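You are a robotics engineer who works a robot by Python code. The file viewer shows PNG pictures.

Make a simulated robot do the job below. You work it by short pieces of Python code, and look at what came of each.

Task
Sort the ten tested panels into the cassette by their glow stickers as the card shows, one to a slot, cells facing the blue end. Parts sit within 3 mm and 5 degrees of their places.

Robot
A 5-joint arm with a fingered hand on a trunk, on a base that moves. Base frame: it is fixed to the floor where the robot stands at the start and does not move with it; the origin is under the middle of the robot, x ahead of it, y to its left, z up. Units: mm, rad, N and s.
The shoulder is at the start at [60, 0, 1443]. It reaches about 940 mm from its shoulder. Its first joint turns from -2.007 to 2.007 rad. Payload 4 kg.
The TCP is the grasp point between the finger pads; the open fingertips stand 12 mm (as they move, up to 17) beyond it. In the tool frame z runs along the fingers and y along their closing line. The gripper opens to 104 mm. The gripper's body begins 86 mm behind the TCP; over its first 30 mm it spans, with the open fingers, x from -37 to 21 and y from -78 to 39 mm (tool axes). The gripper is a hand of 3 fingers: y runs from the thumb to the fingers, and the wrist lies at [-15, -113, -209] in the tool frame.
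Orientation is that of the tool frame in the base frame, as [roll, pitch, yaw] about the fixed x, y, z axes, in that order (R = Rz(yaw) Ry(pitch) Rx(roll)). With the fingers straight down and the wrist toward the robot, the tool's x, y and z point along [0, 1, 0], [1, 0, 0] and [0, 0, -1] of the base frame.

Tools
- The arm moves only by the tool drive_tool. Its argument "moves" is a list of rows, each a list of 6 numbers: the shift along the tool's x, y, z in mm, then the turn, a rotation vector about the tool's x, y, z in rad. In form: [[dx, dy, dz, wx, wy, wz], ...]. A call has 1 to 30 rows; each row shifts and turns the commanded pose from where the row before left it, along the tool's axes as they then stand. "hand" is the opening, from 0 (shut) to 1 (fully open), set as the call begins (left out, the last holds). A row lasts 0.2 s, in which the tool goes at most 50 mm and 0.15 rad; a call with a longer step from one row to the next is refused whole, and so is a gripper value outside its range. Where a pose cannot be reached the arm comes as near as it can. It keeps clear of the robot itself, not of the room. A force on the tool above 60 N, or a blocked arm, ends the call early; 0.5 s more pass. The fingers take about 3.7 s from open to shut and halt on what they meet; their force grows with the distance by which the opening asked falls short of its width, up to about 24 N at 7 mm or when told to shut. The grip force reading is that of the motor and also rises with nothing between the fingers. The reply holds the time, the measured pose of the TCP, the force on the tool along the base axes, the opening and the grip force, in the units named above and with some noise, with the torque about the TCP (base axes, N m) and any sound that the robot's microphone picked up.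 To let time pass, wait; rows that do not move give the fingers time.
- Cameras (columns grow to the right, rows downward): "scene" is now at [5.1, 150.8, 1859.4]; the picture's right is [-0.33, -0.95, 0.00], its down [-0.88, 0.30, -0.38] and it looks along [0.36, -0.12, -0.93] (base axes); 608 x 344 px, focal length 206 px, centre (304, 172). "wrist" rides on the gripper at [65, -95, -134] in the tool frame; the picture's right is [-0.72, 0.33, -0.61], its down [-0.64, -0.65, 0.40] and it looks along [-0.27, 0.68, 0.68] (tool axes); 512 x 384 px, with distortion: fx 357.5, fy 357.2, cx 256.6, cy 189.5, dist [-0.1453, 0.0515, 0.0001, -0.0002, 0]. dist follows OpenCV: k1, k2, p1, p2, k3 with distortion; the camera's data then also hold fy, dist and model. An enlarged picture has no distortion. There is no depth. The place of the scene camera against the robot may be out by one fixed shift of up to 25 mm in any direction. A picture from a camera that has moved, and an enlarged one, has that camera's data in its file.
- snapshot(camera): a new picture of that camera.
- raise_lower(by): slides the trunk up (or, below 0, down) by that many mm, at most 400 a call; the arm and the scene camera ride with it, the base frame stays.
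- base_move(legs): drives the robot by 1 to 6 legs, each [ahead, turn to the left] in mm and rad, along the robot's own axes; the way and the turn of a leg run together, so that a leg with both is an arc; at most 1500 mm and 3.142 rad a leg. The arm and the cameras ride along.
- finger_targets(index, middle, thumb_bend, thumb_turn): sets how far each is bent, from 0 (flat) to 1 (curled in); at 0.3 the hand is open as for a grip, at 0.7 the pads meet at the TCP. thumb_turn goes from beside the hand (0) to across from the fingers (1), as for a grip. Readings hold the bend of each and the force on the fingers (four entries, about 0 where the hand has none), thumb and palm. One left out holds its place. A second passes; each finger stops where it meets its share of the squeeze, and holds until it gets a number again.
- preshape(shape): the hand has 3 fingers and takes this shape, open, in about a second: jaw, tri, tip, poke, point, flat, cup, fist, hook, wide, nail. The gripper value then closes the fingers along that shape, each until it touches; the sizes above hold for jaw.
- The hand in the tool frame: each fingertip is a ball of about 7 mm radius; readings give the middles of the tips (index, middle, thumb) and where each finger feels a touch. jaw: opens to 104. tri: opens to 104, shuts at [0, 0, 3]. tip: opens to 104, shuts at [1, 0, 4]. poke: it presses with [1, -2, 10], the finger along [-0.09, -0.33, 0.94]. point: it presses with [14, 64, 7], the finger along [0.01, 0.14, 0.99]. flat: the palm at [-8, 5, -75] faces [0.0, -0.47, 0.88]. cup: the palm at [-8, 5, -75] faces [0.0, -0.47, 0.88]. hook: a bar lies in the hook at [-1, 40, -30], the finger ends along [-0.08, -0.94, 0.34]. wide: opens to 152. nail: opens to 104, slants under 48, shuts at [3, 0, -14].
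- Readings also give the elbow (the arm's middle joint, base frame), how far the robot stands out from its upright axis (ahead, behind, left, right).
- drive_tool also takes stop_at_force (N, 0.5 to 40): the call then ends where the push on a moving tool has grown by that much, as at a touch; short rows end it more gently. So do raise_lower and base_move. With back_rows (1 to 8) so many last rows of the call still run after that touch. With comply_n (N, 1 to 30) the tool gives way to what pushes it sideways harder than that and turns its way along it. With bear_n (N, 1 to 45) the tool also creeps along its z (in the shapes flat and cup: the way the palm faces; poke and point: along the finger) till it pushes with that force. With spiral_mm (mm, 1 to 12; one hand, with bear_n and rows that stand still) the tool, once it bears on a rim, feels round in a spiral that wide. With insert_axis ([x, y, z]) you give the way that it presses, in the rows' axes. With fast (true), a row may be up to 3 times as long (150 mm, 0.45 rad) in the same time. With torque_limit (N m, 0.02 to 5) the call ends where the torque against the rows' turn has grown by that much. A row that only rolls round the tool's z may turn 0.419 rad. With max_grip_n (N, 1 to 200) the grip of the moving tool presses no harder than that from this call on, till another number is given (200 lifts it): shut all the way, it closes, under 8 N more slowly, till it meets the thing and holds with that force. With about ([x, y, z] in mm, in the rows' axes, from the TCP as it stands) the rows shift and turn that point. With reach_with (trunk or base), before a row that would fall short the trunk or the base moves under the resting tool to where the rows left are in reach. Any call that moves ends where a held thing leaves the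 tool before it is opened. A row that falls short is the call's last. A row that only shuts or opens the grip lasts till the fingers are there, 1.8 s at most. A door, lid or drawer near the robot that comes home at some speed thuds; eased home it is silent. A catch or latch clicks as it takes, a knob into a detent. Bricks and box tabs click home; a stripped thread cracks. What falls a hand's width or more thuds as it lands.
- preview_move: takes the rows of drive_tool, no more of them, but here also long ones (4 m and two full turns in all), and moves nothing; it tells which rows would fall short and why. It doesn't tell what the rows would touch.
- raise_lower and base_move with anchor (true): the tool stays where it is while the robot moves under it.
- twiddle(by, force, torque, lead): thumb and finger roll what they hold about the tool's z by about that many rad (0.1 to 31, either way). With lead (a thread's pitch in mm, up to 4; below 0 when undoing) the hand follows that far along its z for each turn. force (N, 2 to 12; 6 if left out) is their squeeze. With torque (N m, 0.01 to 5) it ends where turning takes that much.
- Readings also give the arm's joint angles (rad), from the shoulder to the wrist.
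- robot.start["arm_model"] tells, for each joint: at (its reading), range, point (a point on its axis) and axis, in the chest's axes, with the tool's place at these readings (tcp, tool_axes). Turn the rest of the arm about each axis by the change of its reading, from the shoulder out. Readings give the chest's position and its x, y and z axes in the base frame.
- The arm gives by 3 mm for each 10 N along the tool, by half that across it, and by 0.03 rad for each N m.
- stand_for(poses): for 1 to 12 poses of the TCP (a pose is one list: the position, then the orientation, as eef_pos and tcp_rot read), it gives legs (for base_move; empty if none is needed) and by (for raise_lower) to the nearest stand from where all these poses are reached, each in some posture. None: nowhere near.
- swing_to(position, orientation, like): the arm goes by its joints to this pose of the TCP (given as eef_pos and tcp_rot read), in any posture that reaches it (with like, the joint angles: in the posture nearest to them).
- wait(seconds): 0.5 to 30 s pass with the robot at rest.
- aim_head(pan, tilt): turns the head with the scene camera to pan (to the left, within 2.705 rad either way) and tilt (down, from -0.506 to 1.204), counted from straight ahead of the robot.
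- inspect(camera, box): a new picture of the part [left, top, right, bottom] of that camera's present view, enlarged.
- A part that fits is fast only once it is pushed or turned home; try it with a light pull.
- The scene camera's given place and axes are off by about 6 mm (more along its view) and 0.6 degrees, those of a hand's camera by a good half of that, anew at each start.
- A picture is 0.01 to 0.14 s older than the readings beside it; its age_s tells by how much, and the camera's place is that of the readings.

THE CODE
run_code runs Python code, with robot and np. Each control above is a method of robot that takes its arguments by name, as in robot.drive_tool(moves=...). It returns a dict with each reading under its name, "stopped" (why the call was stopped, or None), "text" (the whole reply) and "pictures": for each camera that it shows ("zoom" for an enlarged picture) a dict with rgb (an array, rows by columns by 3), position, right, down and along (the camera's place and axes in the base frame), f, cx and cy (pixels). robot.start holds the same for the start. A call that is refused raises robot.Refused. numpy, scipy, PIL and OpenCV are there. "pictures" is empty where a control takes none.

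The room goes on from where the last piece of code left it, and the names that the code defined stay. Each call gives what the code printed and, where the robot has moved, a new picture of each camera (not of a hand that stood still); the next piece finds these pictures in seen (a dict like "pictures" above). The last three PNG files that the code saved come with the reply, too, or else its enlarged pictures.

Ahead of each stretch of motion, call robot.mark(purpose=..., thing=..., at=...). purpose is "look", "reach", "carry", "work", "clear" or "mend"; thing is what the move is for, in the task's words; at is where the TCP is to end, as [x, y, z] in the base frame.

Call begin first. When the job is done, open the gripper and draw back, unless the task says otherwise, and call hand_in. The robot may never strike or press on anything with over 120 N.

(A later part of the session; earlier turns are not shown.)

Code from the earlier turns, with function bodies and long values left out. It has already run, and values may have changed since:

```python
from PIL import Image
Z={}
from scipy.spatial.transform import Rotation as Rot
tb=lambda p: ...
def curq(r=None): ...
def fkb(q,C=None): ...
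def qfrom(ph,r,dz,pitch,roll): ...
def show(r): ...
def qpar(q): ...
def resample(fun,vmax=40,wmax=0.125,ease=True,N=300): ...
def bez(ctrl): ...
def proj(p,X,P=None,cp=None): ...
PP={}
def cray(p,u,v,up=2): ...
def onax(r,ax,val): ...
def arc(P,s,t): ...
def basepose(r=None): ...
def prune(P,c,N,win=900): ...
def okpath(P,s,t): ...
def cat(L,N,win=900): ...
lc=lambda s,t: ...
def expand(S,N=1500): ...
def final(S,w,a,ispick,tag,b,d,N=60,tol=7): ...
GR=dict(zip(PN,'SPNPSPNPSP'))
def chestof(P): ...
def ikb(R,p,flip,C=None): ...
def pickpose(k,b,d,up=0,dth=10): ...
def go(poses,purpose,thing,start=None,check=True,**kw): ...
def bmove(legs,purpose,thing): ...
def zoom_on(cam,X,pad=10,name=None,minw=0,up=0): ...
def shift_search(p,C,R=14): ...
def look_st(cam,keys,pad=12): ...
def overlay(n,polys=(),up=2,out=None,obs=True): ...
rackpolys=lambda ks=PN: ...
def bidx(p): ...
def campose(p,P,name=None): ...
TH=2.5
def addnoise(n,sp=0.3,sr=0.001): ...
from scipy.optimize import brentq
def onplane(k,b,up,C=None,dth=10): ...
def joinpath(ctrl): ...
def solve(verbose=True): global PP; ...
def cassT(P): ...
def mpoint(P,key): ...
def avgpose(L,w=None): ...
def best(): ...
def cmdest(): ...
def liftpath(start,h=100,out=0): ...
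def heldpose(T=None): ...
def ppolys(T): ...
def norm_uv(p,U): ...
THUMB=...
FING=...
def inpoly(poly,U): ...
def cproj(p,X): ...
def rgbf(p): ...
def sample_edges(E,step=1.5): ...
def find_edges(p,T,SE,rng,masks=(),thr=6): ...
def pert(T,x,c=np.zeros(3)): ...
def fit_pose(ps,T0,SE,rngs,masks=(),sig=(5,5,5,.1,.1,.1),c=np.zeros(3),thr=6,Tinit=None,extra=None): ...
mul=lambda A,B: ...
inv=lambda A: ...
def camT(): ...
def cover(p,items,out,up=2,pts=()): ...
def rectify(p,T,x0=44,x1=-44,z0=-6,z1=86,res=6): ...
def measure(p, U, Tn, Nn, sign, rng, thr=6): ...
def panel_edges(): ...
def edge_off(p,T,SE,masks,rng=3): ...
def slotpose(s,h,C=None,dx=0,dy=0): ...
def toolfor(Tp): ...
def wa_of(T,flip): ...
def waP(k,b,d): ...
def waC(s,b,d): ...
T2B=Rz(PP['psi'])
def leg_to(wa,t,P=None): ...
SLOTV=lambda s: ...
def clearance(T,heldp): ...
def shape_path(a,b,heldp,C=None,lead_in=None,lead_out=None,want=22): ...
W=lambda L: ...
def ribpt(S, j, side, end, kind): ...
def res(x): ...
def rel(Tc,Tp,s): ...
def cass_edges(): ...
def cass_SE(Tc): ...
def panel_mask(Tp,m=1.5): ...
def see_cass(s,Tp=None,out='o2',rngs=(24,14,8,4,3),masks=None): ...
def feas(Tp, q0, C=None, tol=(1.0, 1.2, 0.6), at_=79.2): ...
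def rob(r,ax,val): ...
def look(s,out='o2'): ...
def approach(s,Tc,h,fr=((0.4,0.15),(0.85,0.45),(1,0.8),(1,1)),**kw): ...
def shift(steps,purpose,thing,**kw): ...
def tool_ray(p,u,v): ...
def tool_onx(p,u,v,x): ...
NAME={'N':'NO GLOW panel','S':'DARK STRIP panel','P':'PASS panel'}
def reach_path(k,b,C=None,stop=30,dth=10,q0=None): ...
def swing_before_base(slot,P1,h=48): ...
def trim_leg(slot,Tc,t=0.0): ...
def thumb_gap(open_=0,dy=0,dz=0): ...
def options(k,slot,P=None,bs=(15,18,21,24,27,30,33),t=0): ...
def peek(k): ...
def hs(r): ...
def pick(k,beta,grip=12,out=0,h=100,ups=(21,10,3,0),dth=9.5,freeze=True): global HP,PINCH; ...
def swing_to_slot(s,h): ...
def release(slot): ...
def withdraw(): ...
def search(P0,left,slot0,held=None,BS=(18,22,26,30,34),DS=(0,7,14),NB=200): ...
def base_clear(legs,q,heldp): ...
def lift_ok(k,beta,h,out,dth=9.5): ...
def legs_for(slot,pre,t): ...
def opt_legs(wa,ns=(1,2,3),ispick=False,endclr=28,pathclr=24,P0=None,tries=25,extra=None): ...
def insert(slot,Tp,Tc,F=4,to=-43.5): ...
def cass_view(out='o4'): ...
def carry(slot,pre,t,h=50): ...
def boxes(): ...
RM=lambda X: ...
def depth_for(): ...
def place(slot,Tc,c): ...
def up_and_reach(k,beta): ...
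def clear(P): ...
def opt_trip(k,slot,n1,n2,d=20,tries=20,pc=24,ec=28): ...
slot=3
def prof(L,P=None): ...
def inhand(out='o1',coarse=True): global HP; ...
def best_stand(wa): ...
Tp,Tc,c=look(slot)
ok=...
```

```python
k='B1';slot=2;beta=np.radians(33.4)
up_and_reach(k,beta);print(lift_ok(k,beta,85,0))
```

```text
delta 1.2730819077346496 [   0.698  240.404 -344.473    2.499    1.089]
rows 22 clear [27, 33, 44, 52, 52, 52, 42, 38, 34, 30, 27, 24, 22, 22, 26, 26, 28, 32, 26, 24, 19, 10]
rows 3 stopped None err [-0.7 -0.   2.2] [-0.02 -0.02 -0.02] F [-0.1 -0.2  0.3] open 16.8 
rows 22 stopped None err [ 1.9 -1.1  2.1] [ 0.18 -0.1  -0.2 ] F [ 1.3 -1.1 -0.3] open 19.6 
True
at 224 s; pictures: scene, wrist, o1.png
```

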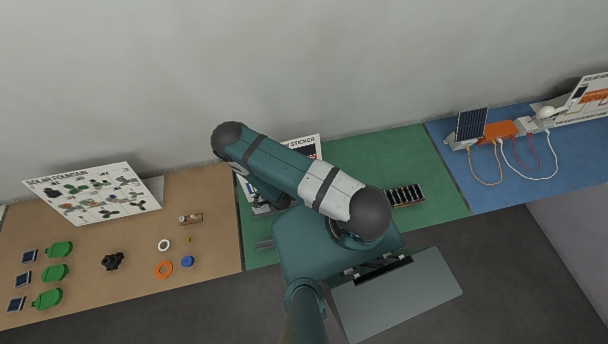

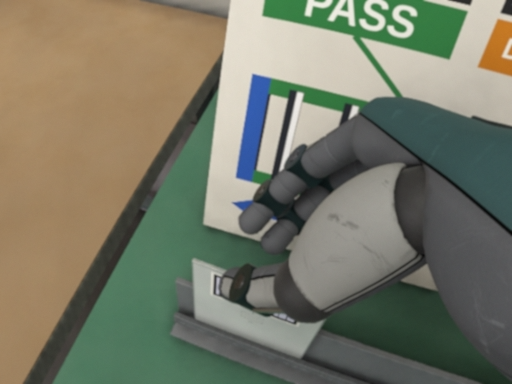

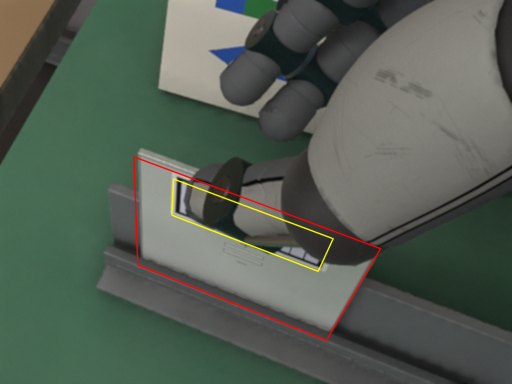

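```python
cass_view()
pick(k,beta,h=85,dth=9);l=leg_to(wa_of(toolfor(slotpose(slot,0)),True),0.0);print(l)
if abs(l[0])<10:
    poses=swing_to_slot(slot,28)
    r=go(poses,'carry',NAME[GR[k]],start=best());hs(r)
    Tp,Tc,c=look(slot);st,poses=approach(slot,Tc,6);print(trim_leg(slot,Tc))
```

```text
rows 4 stopped None err [-1.8  0.1 -1. ] [-0.07  0.09  0.18] F [ 0.  -0.2 -0.4] open 19.6 
226.1 jaw 12.1 [6.4, 4.5, 0.1, 0.0, 10.5, 0.0] [0.7, 0.7, 0.7, 1.0] [[6.3, 6.7, 3.8], [-10.6, 6.8, 3.8], [0.8, -6.6, 2.7]]
227.0 fingers 11.3 [6.6, 5.0, 0.1, 0.0, 11.2, 0.0] [0.7, 0.7, 0.7, 1.0] [[4.9, 6.7, 3.4], [-12.2, 7.0, 4.8], [0.8, -6.6, 2.7]]
rows 7 stopped None err [-0.2 -1.6  0.1] [-0.03  0.04 -0.04] F [ 0.2 -0.4 -0.1] open 0.0 
229.0 fingers 10.8 [7.1, 3.9, 0.0, 0.0, 11.1, 0.1] [0.7, 0.7, 0.7, 1.0] [[4.9, 6.7, 3.4], [-12.2, 7.0, 4.8], [1.0, -4.7, 3.4]]
inhand n 245 mad 0.13 tips [[6.2, 6.6, 6.7], [-7.3, 8.0, 17.1], [2.5, -4.6, 9.5]] normal [-0.065  0.997  0.027] beta 33.3
settle [1.564 0.18  3.757]
(np.float64(-27.983337429066676), 0.0)
at 229 s; pictures: scene, wrist, o4.png, o1.png
```

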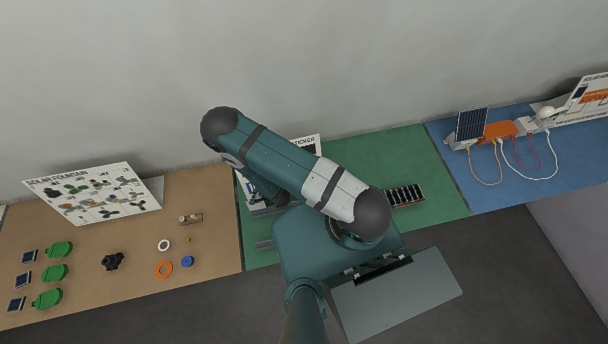

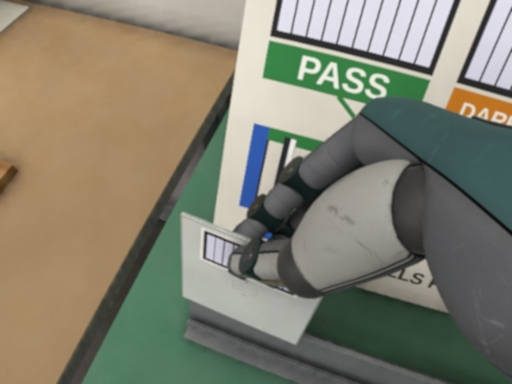

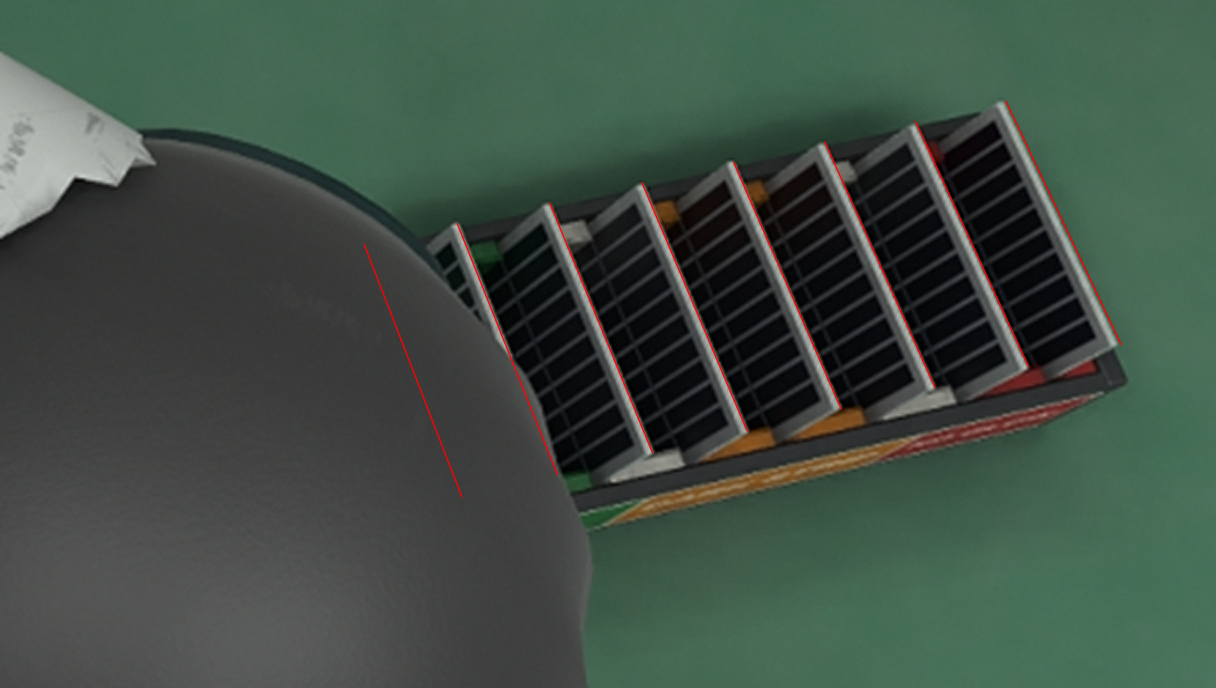

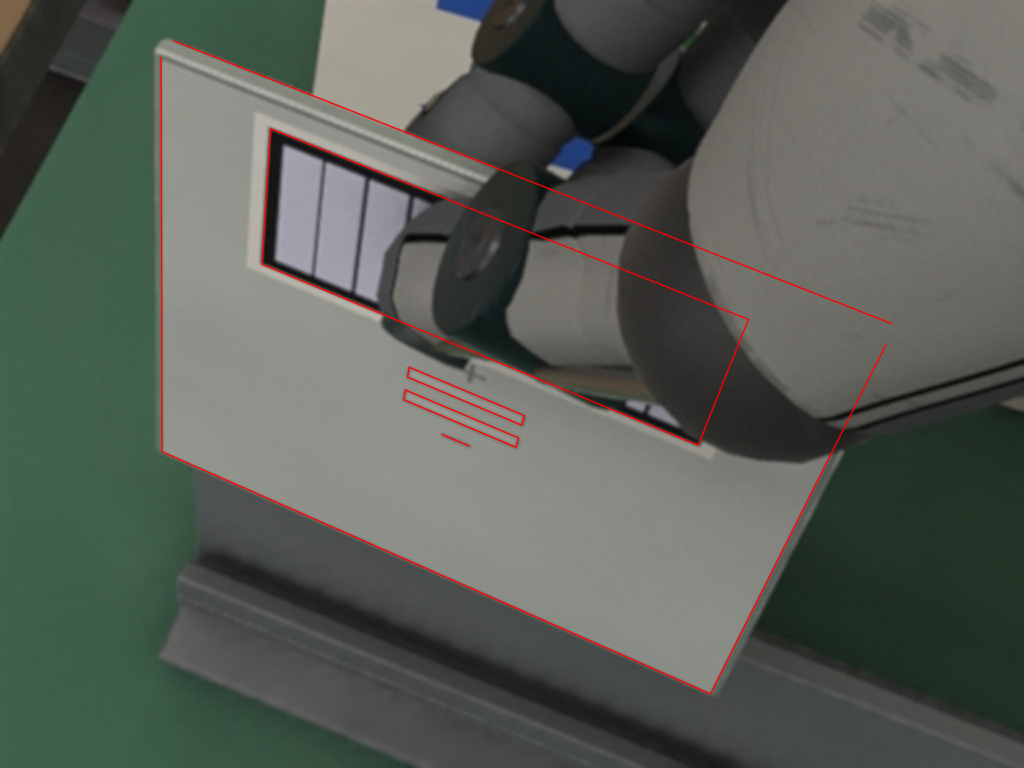

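```python
Tp,Tc,c=carry(slot,[],0.0,h=40)
```

```text
base path: hand clearance 36, base clearance 34, end [329. 157.] 7.1
q [  61.   82.   82.   67. -135.] [ 475. -320.]
rows 21 clear [34, 31, 26, 23, 22, 23, 26, 30, 36, 42, 48, 55, 57, 60, 57, 48, 43, 38, 34, 32, 29]
base path: hand clearance 26, base clearance 34, end [329. 157.] 7.1
rows 21 stopped None err [-1.1 -0.2 -2.4] [-0.03  0.08  0.18] F [ 0.2  0.1 -0.1] open 0.0 
233.9 fingers 11.4 [7.2, 3.7, 0.0, 0.0, 11.0, 0.1] [0.7, 0.7, 0.7, 1.0] [[4.9, 6.7, 3.4], [-12.3, 6.0, 3.5], [1.0, -4.7, 3.4]]
inhand n 259 mad 0.23 tips [[6.1, 6.3, 6.4], [-8.2, 7.1, 15.9], [2.3, -4.7, 9.5]] normal [-0.087  0.995  0.047] beta 33.6
[(np.float64(-26.828251474180078), 0.0)]
base path: hand clearance 26, base clearance 34, end [330. 157.] 7.1
base stopped None at [328.6 155.6] 7.15 off [-1.6 -1.4] -0.0 clock 235.1
235.1 fingers 11.0 [7.3, 3.8, 0.1, 0.1, 10.9, 0.0] [0.7, 0.7, 0.7, 1.0] [[4.9, 6.7, 3.4], [-12.3, 6.0, 3.5], [1.0, -4.7, 3.4]]
inhand n 263 mad 0.14 tips [[6.1, 6.3, 6.5], [-8.2, 7.2, 16.0], [2.3, -4.7, 9.6]] normal [-0.089  0.995  0.045] beta 33.5
cass n [23, 20, 30] mad 0.26 x [0.38 0.   0.17] [-0.1 -0.1  1.8]
bottom mid [ 1.73 -0.96 38.13] L [-38.3  -0.7  37.9] R [41.7 -1.2 38.4] top [  1.3   1.3 117.3] rot deg [-1.66 -0.32 -0.39]
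residual tilt [ 0.15 -0.16 -0.09]
(np.float64(-0.7641220250238074), 0.0)
at 235 s; pictures: scene, wrist, o2.png
```

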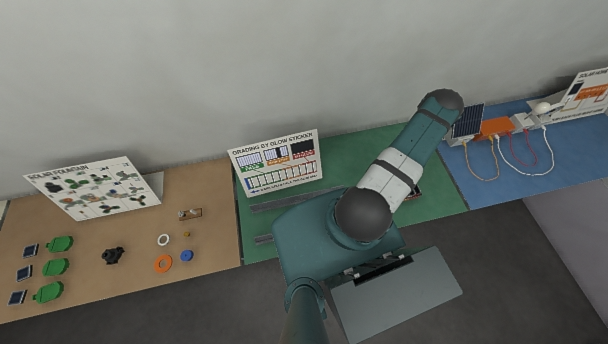

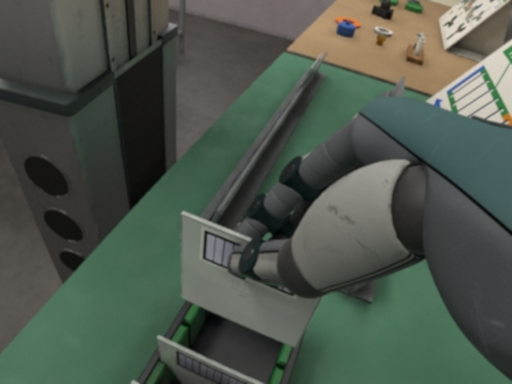

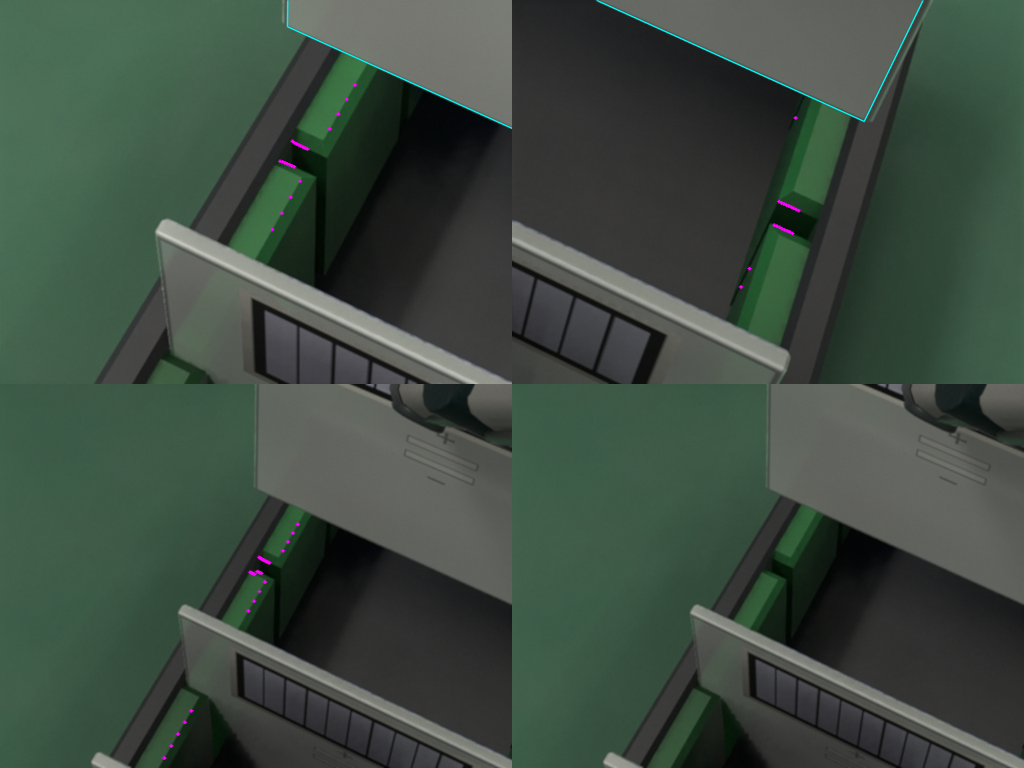

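```python
def see_cass(s,Tp=None,out='o2',rngs=None,masks=None):
    C=cassT(PP);W=lambda L:[C[0]@np.array(x,float)+C[1] for x in L];y=(5.5-s)*30
    ps=[Z[zoom_on('wrist',W([(sx*46,y-24,0),(sx*30,y+12,0),(sx*30,y-24,0),(sx*46,y+12,0)]),4,minw=100)] for sx in (-1,1)]
    wide=Z[zoom_on('wrist',W([(-46,max(-155,y-70),0),(-46,min(155,y+200),0),(46,max(-155,y-70),0)]),4)]
    T0=mul(inv(campose(ps[0],PP)),C);masks=(masks or [THUMB,FING])+([panel_mask(Tp,0.8)] if Tp else []);S=cass_SE(T0);c=np.array([0,y,0.]);sg=(2,2,2,.002,.002,.002)
    cand=[]
    for dx in (0,-1.8,1.8,3.4,-3.4):
        for dy in (0,-1.8,1.8):
            T1,i1=fit_pose([wide]+ps,T0,S,(8,5),masks,sg,c,thr=4,Tinit=pert(T0,np.array([dx,dy,0,0,0,0.])))
            Tc,info=fit_pose(ps+[wide],T0,S,(4,3),masks,sg,c,thr=3,Tinit=T1);cand.append(((np.abs(info['e'])<0.8).sum(),Tc,info))
    n,Tc,info=max(cand,key=lambda a:a[0])
    print('cass n',[len(m[1]) for m in info['M']],'inl',n,'mad %.2f'%info['mad'],'x',info['x'][:3].round(2),(info['x'][3:]*1000).round(1),'sd',info['sd'][:3].round(2))
    if out:
        ims=[]
        for m in info['M'][:2]:
            cover(m[0],[(Tp,panel_edges()[4:8],(0,255,255))] if Tp else [],'tmp',1,pts=m[2]);ims.append(np.array(Image.open('tmp.png')))
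        import os;os.remove('tmp.png');Image.fromarray(np.hstack(ims)).save(out+'.png')
    return Tc
_se=sample_edges
sample_edges=lambda E,step=1.5:_se(E,1.0 if step==2.5 else step)
Tp,Tc,c=look(slot);st,poses=approach(slot,Tc,6)
```

```text
inhand n 263 mad 0.11 tips [[6.1, 6.3, 6.5], [-8.2, 7.1, 16.0], [2.3, -4.7, 9.6]] normal [-0.089  0.995  0.045] beta 33.5
cass n [63, 40, 88] inl 188 mad 0.21 x [ 3.04 -1.56  3.87] [-0.5 -0.4  1.1] sd [0.03 0.07 0.13]
bottom mid [-0.91  0.6  34.42] L [-40.9   0.8  34.2] R [39.1  0.4 34.6] top [ -1.3   2.9 113.6] rot deg [-1.65 -0.31 -0.35]
residual tilt [-0.06  0.06  0.03]
at 235 s; pictures: o2.png
```

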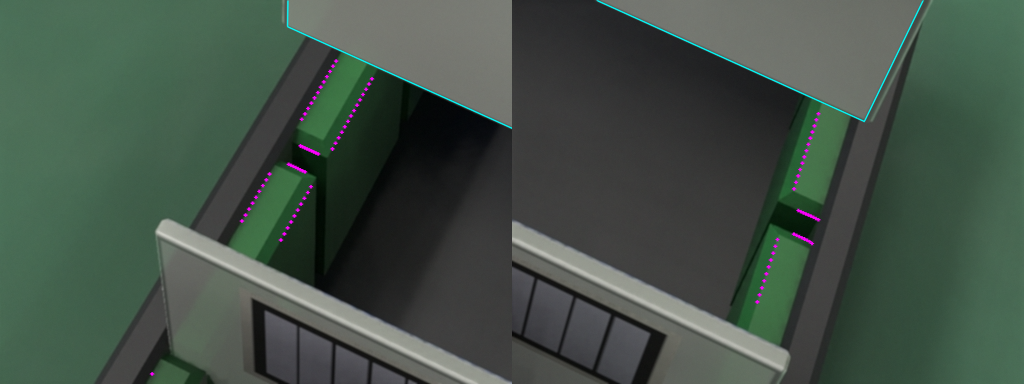

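```python
def see_cass(s,Tp=None,out='o2',rngs=None,masks=None):
    C=cassT(PP);W=lambda L:[C[0]@np.array(x,float)+C[1] for x in L];y=(5.5-s)*30
    ps=[Z[zoom_on('wrist',W([(sx*46,y-24,0),(sx*30,y+12,0),(sx*30,y-24,0),(sx*46,y+12,0)]),4,minw=100)] for sx in (-1,1)]
    wide=Z[zoom_on('wrist',W([(-46,max(-155,y-70),0),(-46,min(155,y+200),0),(46,max(-155,y-70),0)]),4)]
    T0=mul(inv(campose(ps[0],PP)),C);masks=(masks or [THUMB,FING])+([panel_mask(Tp,0.8)] if Tp else []);S=cass_SE(T0);c=np.array([0,y,0.]);sg=(2,2,2,.002,.002,.002)
    kk=(S[2][:,0]*S[0][:,0]>=0);S1=tuple(a[kk] for a in S);cand=[]
    for dx in (0,-2.2,2.2):
        for dy in (0,-1.8,1.8):
            T1,i1=fit_pose([wide]+ps,T0,S1,(14,8,4),masks,sg,c,thr=4,Tinit=pert(T0,np.array([dx,dy,0,0,0,0.])))
            Tc,info=fit_pose(ps+[wide],T0,S,(3,3),masks,sg,c,thr=3,Tinit=T1);ii=np.concatenate([m[1] for m in info['M']]);cand.append((((np.abs(info['e'])<0.8)*(1+kk[ii])).sum(),Tc,info))
    n,Tc,info=max(cand,key=lambda a:a[0])
    print('cass n',[len(m[1]) for m in info['M']],'inl',n,'mad %.2f'%info['mad'],'x',info['x'][:3].round(2),(info['x'][3:]*1000).round(1),'sd',info['sd'][:3].round(2))
    if out:
        ims=[]
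        for m in info['M'][:2]:
            cover(m[0],[(Tp,panel_edges()[4:8],(0,255,255))] if Tp else [],'tmp',1,pts=m[2]);ims.append(np.array(Image.open('tmp.png')))
        import os;os.remove('tmp.png');Image.fromarray(np.hstack(ims)).save(out+'.png')
    return Tc
Tp,Tc,c=look(slot);st,poses=approach(slot,Tc,6)
```

```text
inhand n 263 mad 0.12 tips [[6.1, 6.3, 6.5], [-8.2, 7.2, 16.0], [2.3, -4.7, 9.6]] normal [-0.089  0.995  0.045] beta 33.5
cass n [64, 62, 86] inl 309 mad 0.40 x [ 1.83  0.53 -1.05] [-0.6 -2.9  0.5] sd [0.04 0.09 0.19]
bottom mid [ 0.39 -1.51 39.37] L [-39.6  -1.3  39.3] R [40.4 -1.7 39.5] top [  0.2   0.8 118.5] rot deg [-1.64 -0.16 -0.31]
residual tilt [-0.18  0.18  0.1 ]
at 235 s; pictures: o2.png
```

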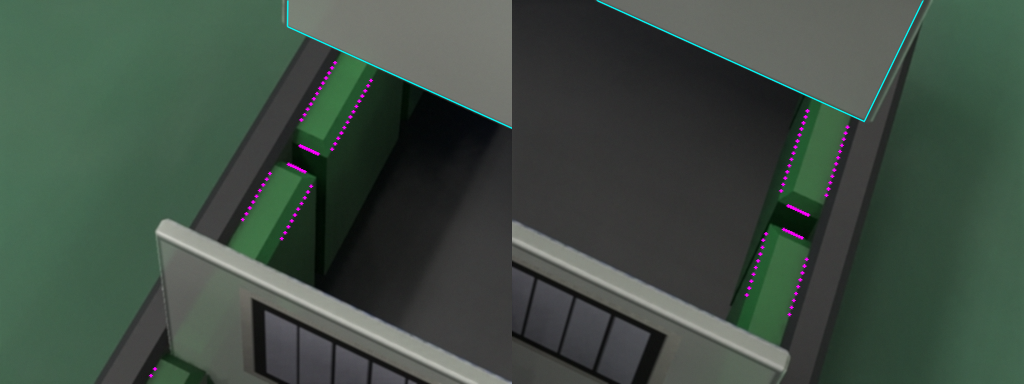

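```python
st,poses=approach(slot,Tc,7.5,fr=((0.25,0.12),(0.65,0.4),(0.95,0.7),(1,0.92),(1,1)))
r=go(poses,'carry',NAME[GR[k]],start=st);hs(r)
Tp,Tc,c=look(slot);to=depth_for()
```

```text
residual tilt [-0.18  0.18  0.1 ]
rows 5 stopped None err [ 1.3  0.1 -0.4] [-0.01  0.14 -0.11] F [-0.6 -0.  -0.5] open 0.0 
236.3 fingers 11.6 [7.2, 3.7, 0.0, 0.1, 10.8, 0.0] [0.7, 0.7, 0.7, 1.0] [[4.9, 6.7, 3.4], [-12.3, 6.0, 3.5], [1.0, -4.7, 3.4]]
inhand n 262 mad 0.20 tips [[6.2, 6.4, 6.5], [-8.1, 7.2, 16.0], [2.4, -4.6, 9.6]] normal [-0.088  0.995  0.045] beta 33.5
cass n [31, 28, 54] inl 182 mad 0.32 x [-0.59 -0.02 -0.33] [-0.5 -0.3  0.4] sd [0.05 0.11 0.21]
bottom mid [ 1.2  -0.33  7.47] L [-38.8  -0.3   7.6] R [41.2 -0.3  7.3] top [ 1.5  0.1 86.7] rot deg [-0.35  0.24 -0.02]
stop above floor 1.5 1.8
at 236 s; pictures: scene, wrist, o2.png
```

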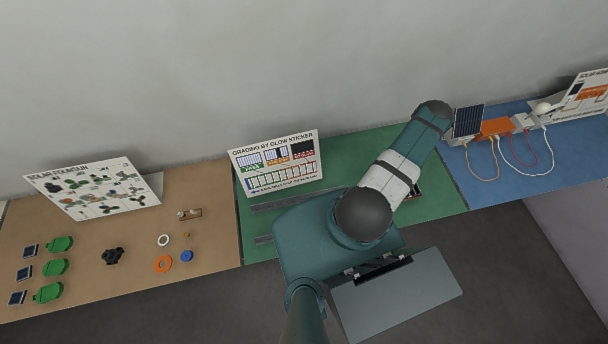

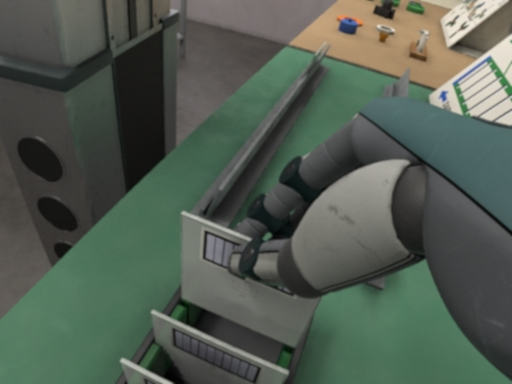

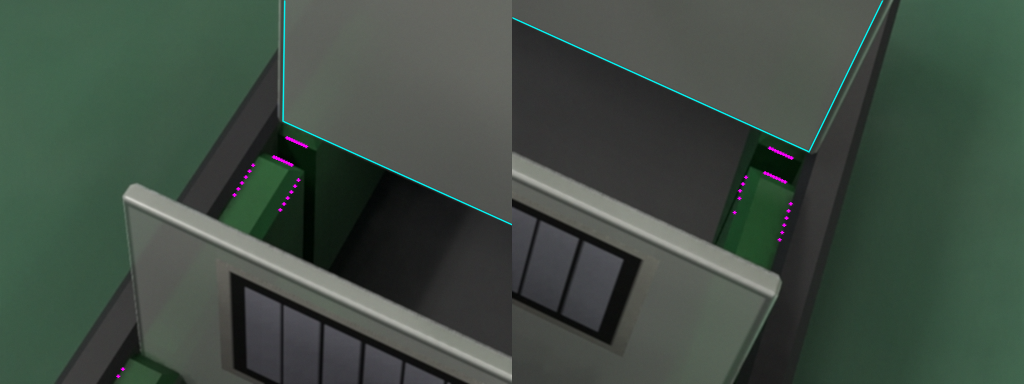

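```python
z0=best()[1][2]
c2,r=insert(slot,Tp,Tc,to=to);dz=best()[1][2]-z0;print(dz,c[2]+dz)
if not r['stopped'] and c[2]+dz<-40.5: print(release(slot))
```

```text
rows 13 stopped None err [ 1.2 -0.6  0.3] [ 0.05 -0.14 -0.15] F [-0.3  0.5  0. ] open 0.0 
239.6 fingers 10.6 [7.1, 4.1, 0.0, 0.1, 11.0, 0.0] [0.7, 0.7, 0.7, 1.0] [[4.9, 6.7, 3.4], [-12.3, 6.0, 3.5], [1.0, -4.7, 3.4]]
cass n [0, 0, 66] inl 100 mad 0.33 x [ 0.33  0.   -0.16] [0.1 0.1 0.5] sd [0.09 2.   0.25]
bottom mid [  0.71  -0.73 -43.13] L [-39.3  -0.7 -43.1] R [ 40.7  -0.8 -43.2] top [ 0.8 -0.4 36.1] rot deg [-0.27  0.08 -0.08]
edge offsets [0.21, -0.28, 0.27, None, -0.03, None, 0.28]
-50.41444998696579 -42.940718723171344
240.5 fingers 0.0 [0.0, 0.1, 0.1, 0.1, 0.0, 0.0] [0.65, 0.65, 0.68, 1.0] [[4.8, 13.4, 4.2], [-10.7, 13.7, 4.3], [0.5, -10.1, 2.8]]
0.695 [-0.7, 0.2, 0.4] None
[[6.8, 13.1, 6.6], [-6.0, 14.7, 15.2], [1.4, -10.0, 9.8]]
True
at 241 s; pictures: scene, wrist, o3.png, o1.png
```

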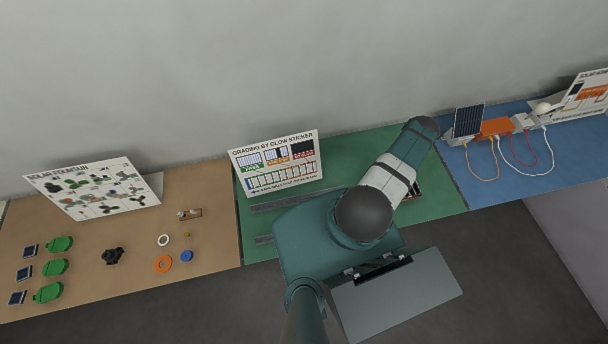

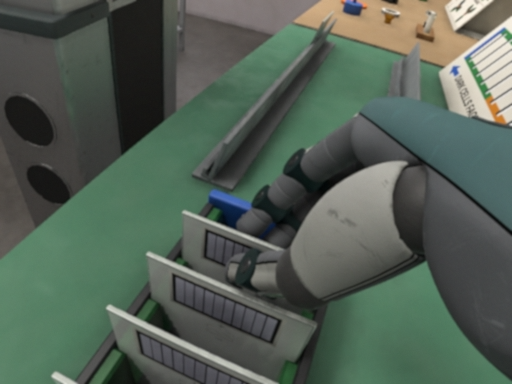

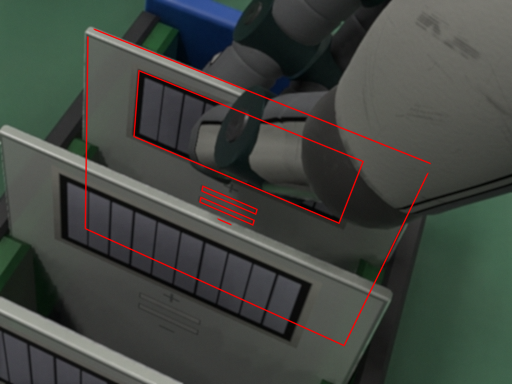

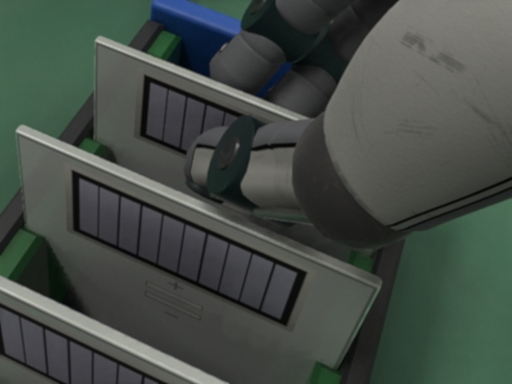

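```python
for uv in [(612,38),(600,52)]: print(onax(cray(Z['wz28'],*uv),0,PP['cu']-46.5)-[0,PP['cv'],PP['cz']],onax(cray(Z['wz28'],*uv),1,PP['cv']+(157 if uv[1]<40 else 151))-[PP['cu'],0,PP['cz']])
r=withdraw()
k='F2';slot=1;beta=np.radians(31)
leg=leg_to(waP(k,beta,15),0.0);print(leg)
o,b,P1=base_clear([leg],curq(),False);assert o>14 and b>22
r=bmove([leg],'reach',NAME[GR[k]])
beta=brentq(lambda b:onplane(k,b,0)[0]-15,0.4,0.7);print(np.degrees(beta))
poses=reach_path(k,beta)
r=go(poses,'reach',NAME[GR[k]],start=best(),hand=0.2);peek(k);print(lift_ok(k,beta,80,0))
```

```text
[493.6   169.109   0.997] [-44.863 -46.2     7.797]
[493.6   158.409   3.097] [-45.463 -52.2     7.397]
rows 4 stopped None err [0.2 1.5 0.4] [-0.19 -0.15  0.18] F [ 0.8 -0.1 -0.7] open 9.2 
(np.float64(-81.2684826345715), 0.0)
base path: hand clearance 23, base clearance 60, end [250. 145.] 7.2
base stopped None at [252.7 145. ] 7.15 off [2.9 0. ] 0.0 clock 242.9
31.54281100472351
delta 15.0 q [-39.  90. 127. -73.  60.] [ 157. -341.]
rows 21 clear [36, 41, 45, 49, 39, 33, 30, 27, 24, 23, 22, 22, 25, 30, 36, 41, 25, 24, 28, 21, 10]
rows 21 stopped None err [-1.7  0.9 -0.7] [-0.04  0.04  0.17] F [ 0.  -0.2 -0.1] open 21.0 
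True
at 248 s; pictures: scene, wrist, o1.png
```

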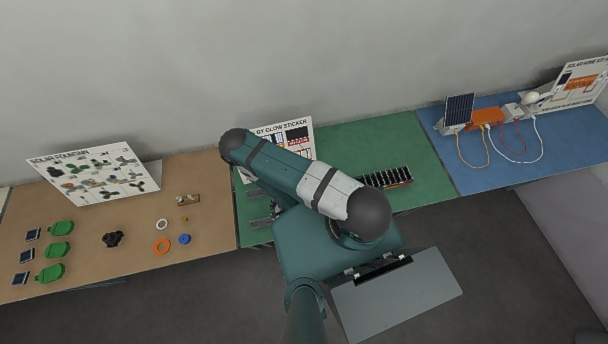

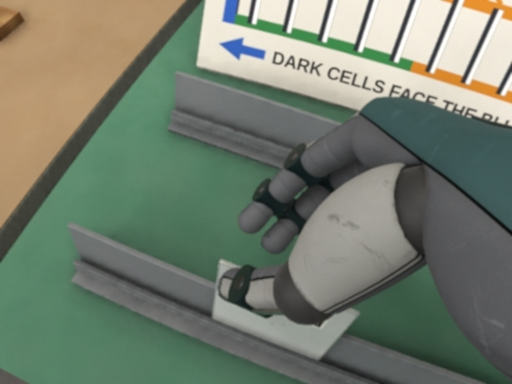

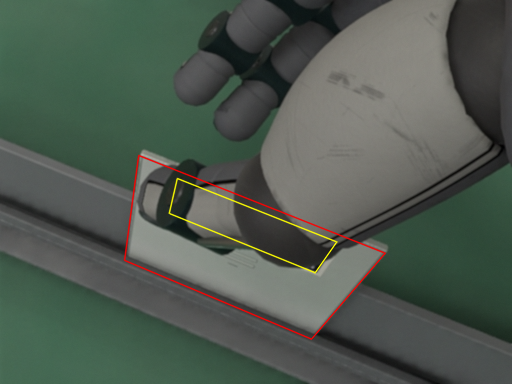

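```python
pick(k,beta,h=80,dth=9)
Tp,Tc,c=carry(slot,[],-basepose()[2],h=46)
```

```text
rows 4 stopped None err [0.3 0.9 0.9] [ 0.03  0.02 -0.11] F [-0.2  0.7 -0.4] open 21.0 
250.3 jaw 12.4 [5.8, 5.7, 0.1, 0.0, 11.1, 0.0] [0.7, 0.7, 0.7, 1.0] [[6.0, 6.1, 4.5], [-11.1, 6.5, 4.1], [-0.2, -6.0, 2.2]]
251.2 fingers 11.3 [5.9, 5.3, 0.0, 0.0, 10.9, 0.0] [0.7, 0.7, 0.7, 1.0] [[4.9, 6.7, 3.8], [-11.1, 6.5, 4.1], [-0.2, -6.0, 2.2]]
rows 7 stopped None err [-0.1 -0.4 -1.6] [-0.03  0.03  0.02] F [ 0.6 -0.2 -0.1] open 0.0 
253.1 fingers 11.3 [6.7, 4.5, 0.1, 0.1, 11.1, 0.0] [0.7, 0.7, 0.7, 1.0] [[4.6, 7.0, 4.4], [-11.1, 6.5, 4.1], [1.0, -5.9, 2.8]]
inhand n 243 mad 0.07 tips [[23.4, 7.6, 6.5], [9.8, 8.2, 14.3], [18.9, -5.1, 7.8]] normal [-0.075  0.997  0.032] beta 31.0
settle [1.809 0.608 4.287]
base path: hand clearance 32, base clearance 55, end [352. 151.] 0.0
q [  55.   77.   97.   56. -138.] [ 413. -309.]
rows 21 clear [30, 27, 24, 22, 22, 24, 27, 32, 36, 41, 44, 47, 48, 46, 47, 44, 38, 34, 33, 35, 37]
base path: hand clearance 27, base clearance 55, end [352. 151.] 0.0
rows 21 stopped None err [-0.4 -0.3  0.6] [ 0.05 -0.23 -0.08] F [ 0.6 -0.9  0.1] open 0.0 
257.8 fingers 11.3 [6.9, 4.2, 0.0, 0.0, 11.1, 0.1] [0.7, 0.7, 0.7, 1.0] [[4.6, 7.0, 4.4], [-10.4, 5.7, 3.9], [1.0, -5.9, 2.8]]
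inhand n 245 mad 0.09 tips [[23.5, 7.5, 6.4], [10.3, 7.7, 13.8], [18.7, -5.0, 8.0]] normal [-0.098  0.994  0.039] beta 31.2
[(np.float64(99.38842317499375), np.float64(-0.12476926208737284))]
base path: hand clearance 24, base clearance 58, end [349. 151.] -0.0
base stopped None at [347.2 152.1] 0.09 off [-1.5  1.3] 0.09 clock 259.0
259.0 fingers 11.7 [6.9, 4.2, 0.0, 0.0, 11.1, 0.0] [0.7, 0.7, 0.7, 1.0] [[4.6, 7.0, 4.4], [-10.4, 5.7, 3.9], [1.0, -5.9, 2.8]]
inhand n 248 mad 0.10 tips [[23.4, 7.4, 6.3], [10.3, 7.6, 13.7], [18.7, -5.1, 7.9]] normal [-0.102  0.994  0.041] beta 31.2
cass n [59, 54, 73] inl 230 mad 0.34 x [ 0.88 -0.26 -0.8 ] [-0.5 -0.8 -0.3] sd [0.03 0.09 0.19]
bottom mid [-3.97 -2.94 47.2 ] L [-44.   -2.1  46.9] R [36.  -3.8 47.5] top [ -4.5  -1.1 126.4] rot deg [-1.29 -0.37 -1.21]
residual tilt [-0.07  0.08  0.05]
(np.float64(0.8476936432519285), 0.0)
at 259 s; pictures: scene, wrist, o1.png, o2.png
```

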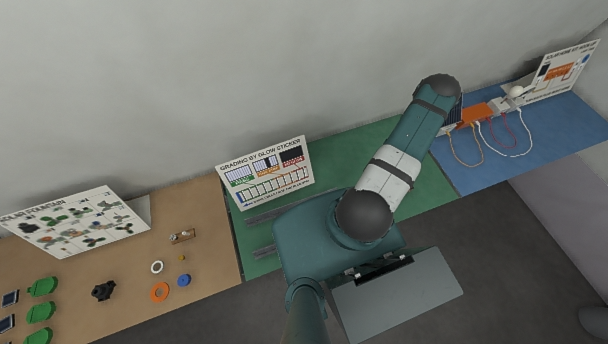

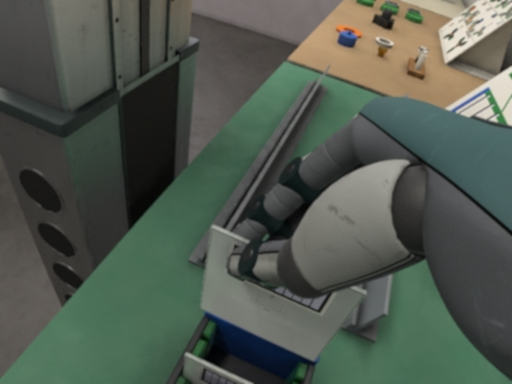

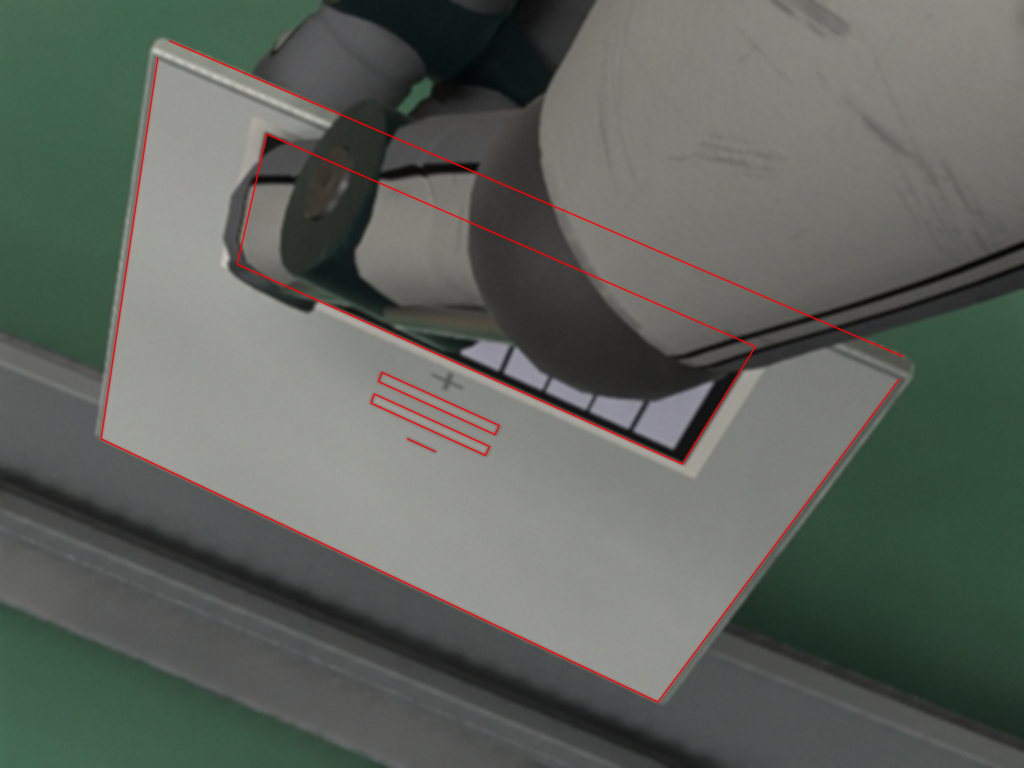

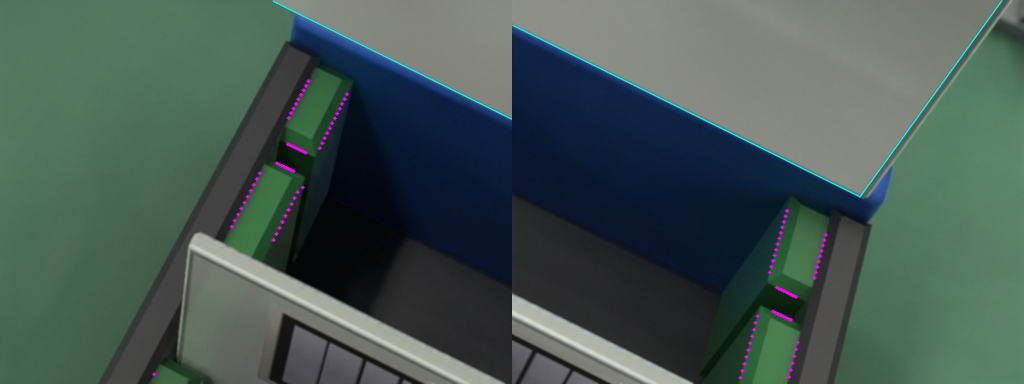

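```python
st,poses=approach(slot,Tc,7.5,fr=((0.25,0.12),(0.65,0.4),(0.95,0.7),(1,0.92),(1,1)))
r=go(poses,'carry',NAME[GR[k]],start=st);hs(r)
Tp,Tc,c=look(slot);to=depth_for()
```

```text
residual tilt [-0.07  0.08  0.05]
rows 5 stopped None err [ 1.  -1.4 -0.9] [-0.07  0.13 -0.  ] F [-0.4  0.5 -0.4] open 0.0 
260.5 fingers 11.1 [6.9, 4.2, 0.0, 0.0, 11.0, 0.1] [0.7, 0.7, 0.7, 1.0] [[4.6, 7.0, 4.4], [-10.4, 5.7, 3.9], [1.0, -5.9, 2.8]]
inhand n 249 mad 0.16 tips [[23.4, 7.3, 6.3], [10.3, 7.5, 13.6], [18.7, -5.2, 7.9]] normal [-0.102  0.994  0.045] beta 31.3
cass n [19, 19, 36] inl 110 mad 0.18 x [-0.89 -0.45  0.02] [-0.1  0.1 -0.2] sd [0.06 0.14 0.28]
bottom mid [ 2.01 -1.13  7.43] L [-38.   -1.2   7.5] R [42.  -1.   7.4] top [ 2.1 -0.8 86.6] rot deg [-0.2   0.04  0.15]
stop above floor 1.5 2.4
at 260 s; pictures: scene, wrist, o2.png
```

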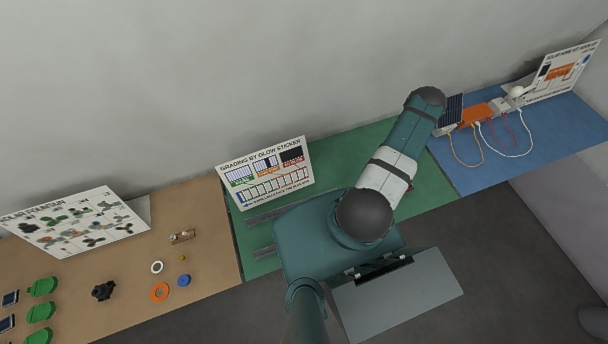

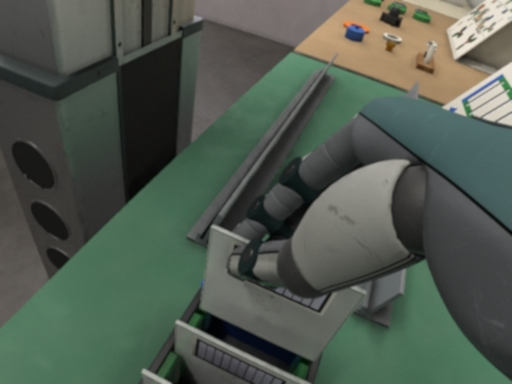

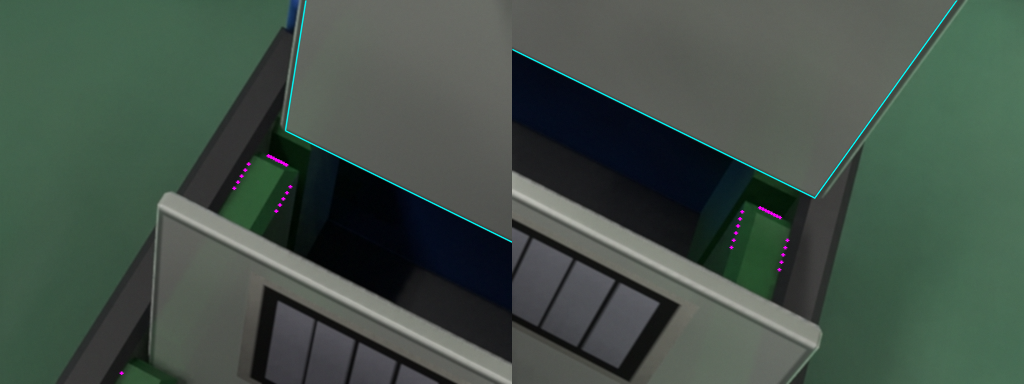

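```python
z0=best()[1][2]
c2,r=insert(slot,Tp,Tc,to=to);dz=best()[1][2]-z0;print(dz,c[2]+dz)
```

```text
rows 13 stopped None err [-1.3  0.3  1.1] [ 0.09 -0.06  0.05] F [-0.5 -0.7 -0.8] open 0.0 
263.4 fingers 11.5 [6.9, 4.1, 0.0, 0.0, 11.1, 0.0] [0.7, 0.7, 0.7, 1.0] [[4.6, 7.0, 4.4], [-10.4, 5.7, 3.9], [1.0, -5.9, 2.8]]
cass n [2, 0, 18] inl 40 mad 0.04 x [-3.86 -0.    0.1 ] [0.  0.  0.1] sd [0.6  2.   2.02]
bottom mid [  5.55   0.51 -43.58] L [-34.4   0.4 -43.5] R [ 45.5   0.6 -43.6] top [ 5.6  1.  35.6] rot deg [-0.33  0.07  0.13]
edge offsets [None, 0.46, None, 0.25, -0.05, 0.09, 0.12]
-49.784157588659696 -42.35456674910262
at 263 s; pictures: scene, wrist, o3.png
```

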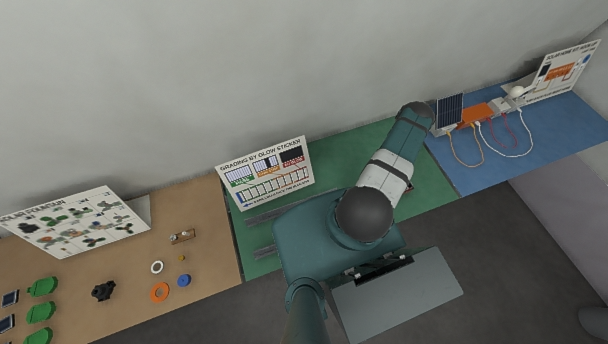

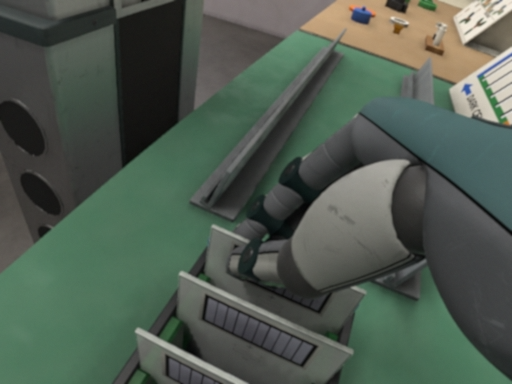

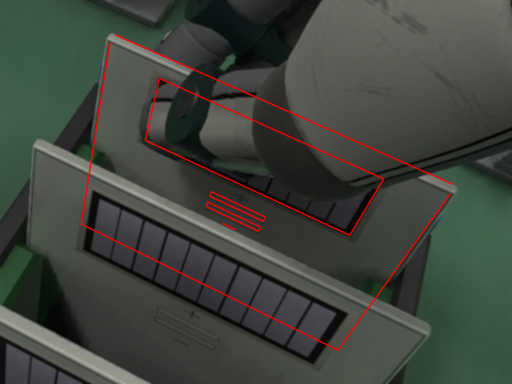

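```python
assert release(slot)
st=best();ups=[(st[0],st[1]+T2B@np.array(d,float)) for d in [(0,0.4,5),(0,1.5,18),(0,1.5,38)]]
a=qpar(ikb(*ups[-1],True)[0]);m=a.copy();m[2]+=70;b=a.copy();b[2]+=135;b[0]-=np.radians(14);b[1]+=70
f=bez([a,m,b]);sw=resample(lambda t:fkb(qfrom(*f(t))),vmax=22);print([tb(p).round().tolist() for R,p in sw])
r=go(ups,'clear','PASS panel',start=st)
r=go(sw,'clear','PASS panel',start=ups[-1],hand=1.0);show(r)
```

```text
264.3 fingers 0.1 [0.0, 0.0, 0.0, 0.0, 0.0, 0.0] [0.65, 0.65, 0.68, 1.0] [[6.0, 13.8, 3.7], [-10.0, 13.3, 3.8], [-0.2, -11.0, 2.6]]
0.687 [0.4, 0.0, -0.5] None
[[24.7, 13.9, 4.3], [11.1, 15.1, 12.7], [17.2, -10.1, 8.8]]
[[522.0, -66.0, 927.0], [521.0, -68.0, 942.0], [521.0, -74.0, 962.0], [519.0, -83.0, 981.0], [516.0, -94.0, 999.0], [512.0, -107.0, 1015.0], [507.0, -121.0, 1029.0], [500.0, -136.0, 1042.0], [495.0, -147.0, 1051.0], [492.0, -152.0, 1055.0]]
rows 3 stopped None err [1.5 0.9 1.1] [-0.06  0.03  0.11] F [ 0.1 -0.6  0.5] open 9.8 
rows 10 stopped None err [ 1.3 -1.5 -1.2] [0.24 0.01 0.3 ] F [-0.3 -0.2 -0.4] open 98.0 
{'stopped': None, 'clock': 268.0, 'eef_pos': [458.6, -237.4, 1053.9], 'tcp_rot': [3.037, -0.539, 2.846], 'force': [-0.3, -0.1, -0.4], 'torque': [0.03, -0.02, 0.02], 'opening': 98.0, 'gripper_force': 0.1, 'finger forces': [0.0, 0.0, 0.0, 0.0, 0.0, 0.0], 'fingertips': [[5.9, 56.8, 2.7], [-11.4, 58.8, 3.8], [-0.1, -58.7, 1.6]], 'joint angles': [1.19, 1.19, 0.0, 1.597, 0.0, 1.246, -2.423], 'robot x, y, heading': [370.1, 87.8, -0.171], 'chest position': [369.1, 88.3, 1442.8]} hd -9.91
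at 268 s; pictures: scene, wrist, o1.png
```

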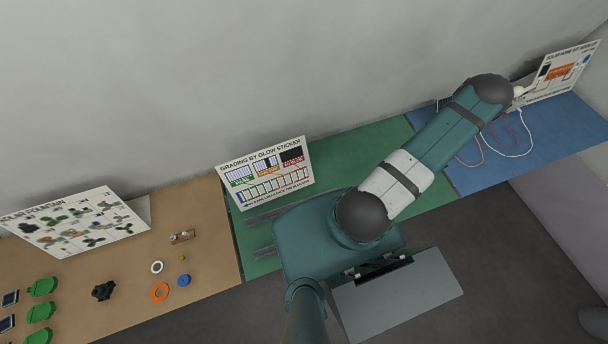

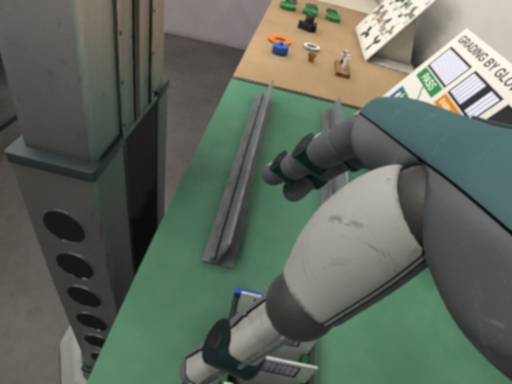

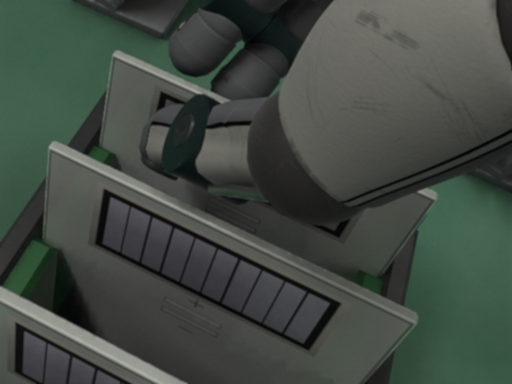

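```python
o,b,_=base_clear([(-280,0)],curq(),False)
r=bmove([(-280,0)],'clear','cassette')
C=cassT(PP);ns=[]
for y0,y1 in ((-10,160),(-160,10)):
    ns.append(zoom_on('scene',[C[0]@np.array([x,y,z])+C[1] for x in (-46,46) for y in (y0,y1) for z in (-30,36)],1,minw=45))
cass_view('f0');overlay(ns[0],out='f1');overlay(ns[1],out='f2')
for n in ns: print([(s,((proj(Z[n],[slotpose(s,-44.3)[0]@np.array([x,TH/2,-0.6])+slotpose(s,-44.3)[1] for x in (-40,40)])+0.5)*2).round().tolist()) for s in range(1,11)],Z[n]['f'])
```

```text
base path: hand clearance 151, base clearance 58, end [ 68. 151.] 0.1
base stopped None at [ 68.4 152.5] 0.25 off [0.3 1.8] 0.12 clock 270.0
[(1, [[337.0, 227.0], [471.0, 503.0]]), (2, [[451.0, 190.0], [588.0, 465.0]]), (3, [[564.0, 155.0], [703.0, 428.0]]), (4, [[677.0, 119.0], [818.0, 390.0]]), (5, [[788.0, 84.0], [932.0, 353.0]]), (6, [[899.0, 49.0], [1046.0, 316.0]]), (7, [[1009.0, 14.0], [1158.0, 279.0]]), (8, [[1119.0, -21.0], [1270.0, 243.0]]), (9, [[1228.0, -55.0], [1381.0, 206.0]]), (10, [[1336.0, -90.0], [1492.0, 171.0]])] 2348.9
[(1, [[-220.0, 403.0], [-84.0, 683.0]]), (2, [[-105.0, 366.0], [34.0, 645.0]]), (3, [[10.0, 330.0], [151.0, 606.0]]), (4, [[124.0, 294.0], [267.0, 568.0]]), (5, [[237.0, 258.0], [383.0, 531.0]]), (6, [[349.0, 222.0], [498.0, 493.0]]), (7, [[461.0, 187.0], [612.0, 456.0]]), (8, [[572.0, 152.0], [725.0, 419.0]]), (9, [[682.0, 117.0], [838.0, 382.0]]), (10, [[792.0, 82.0], [950.0, 346.0]])] 2380.6
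at 270 s; pictures: scene, wrist, f0.png, f1.png, f2.png
```

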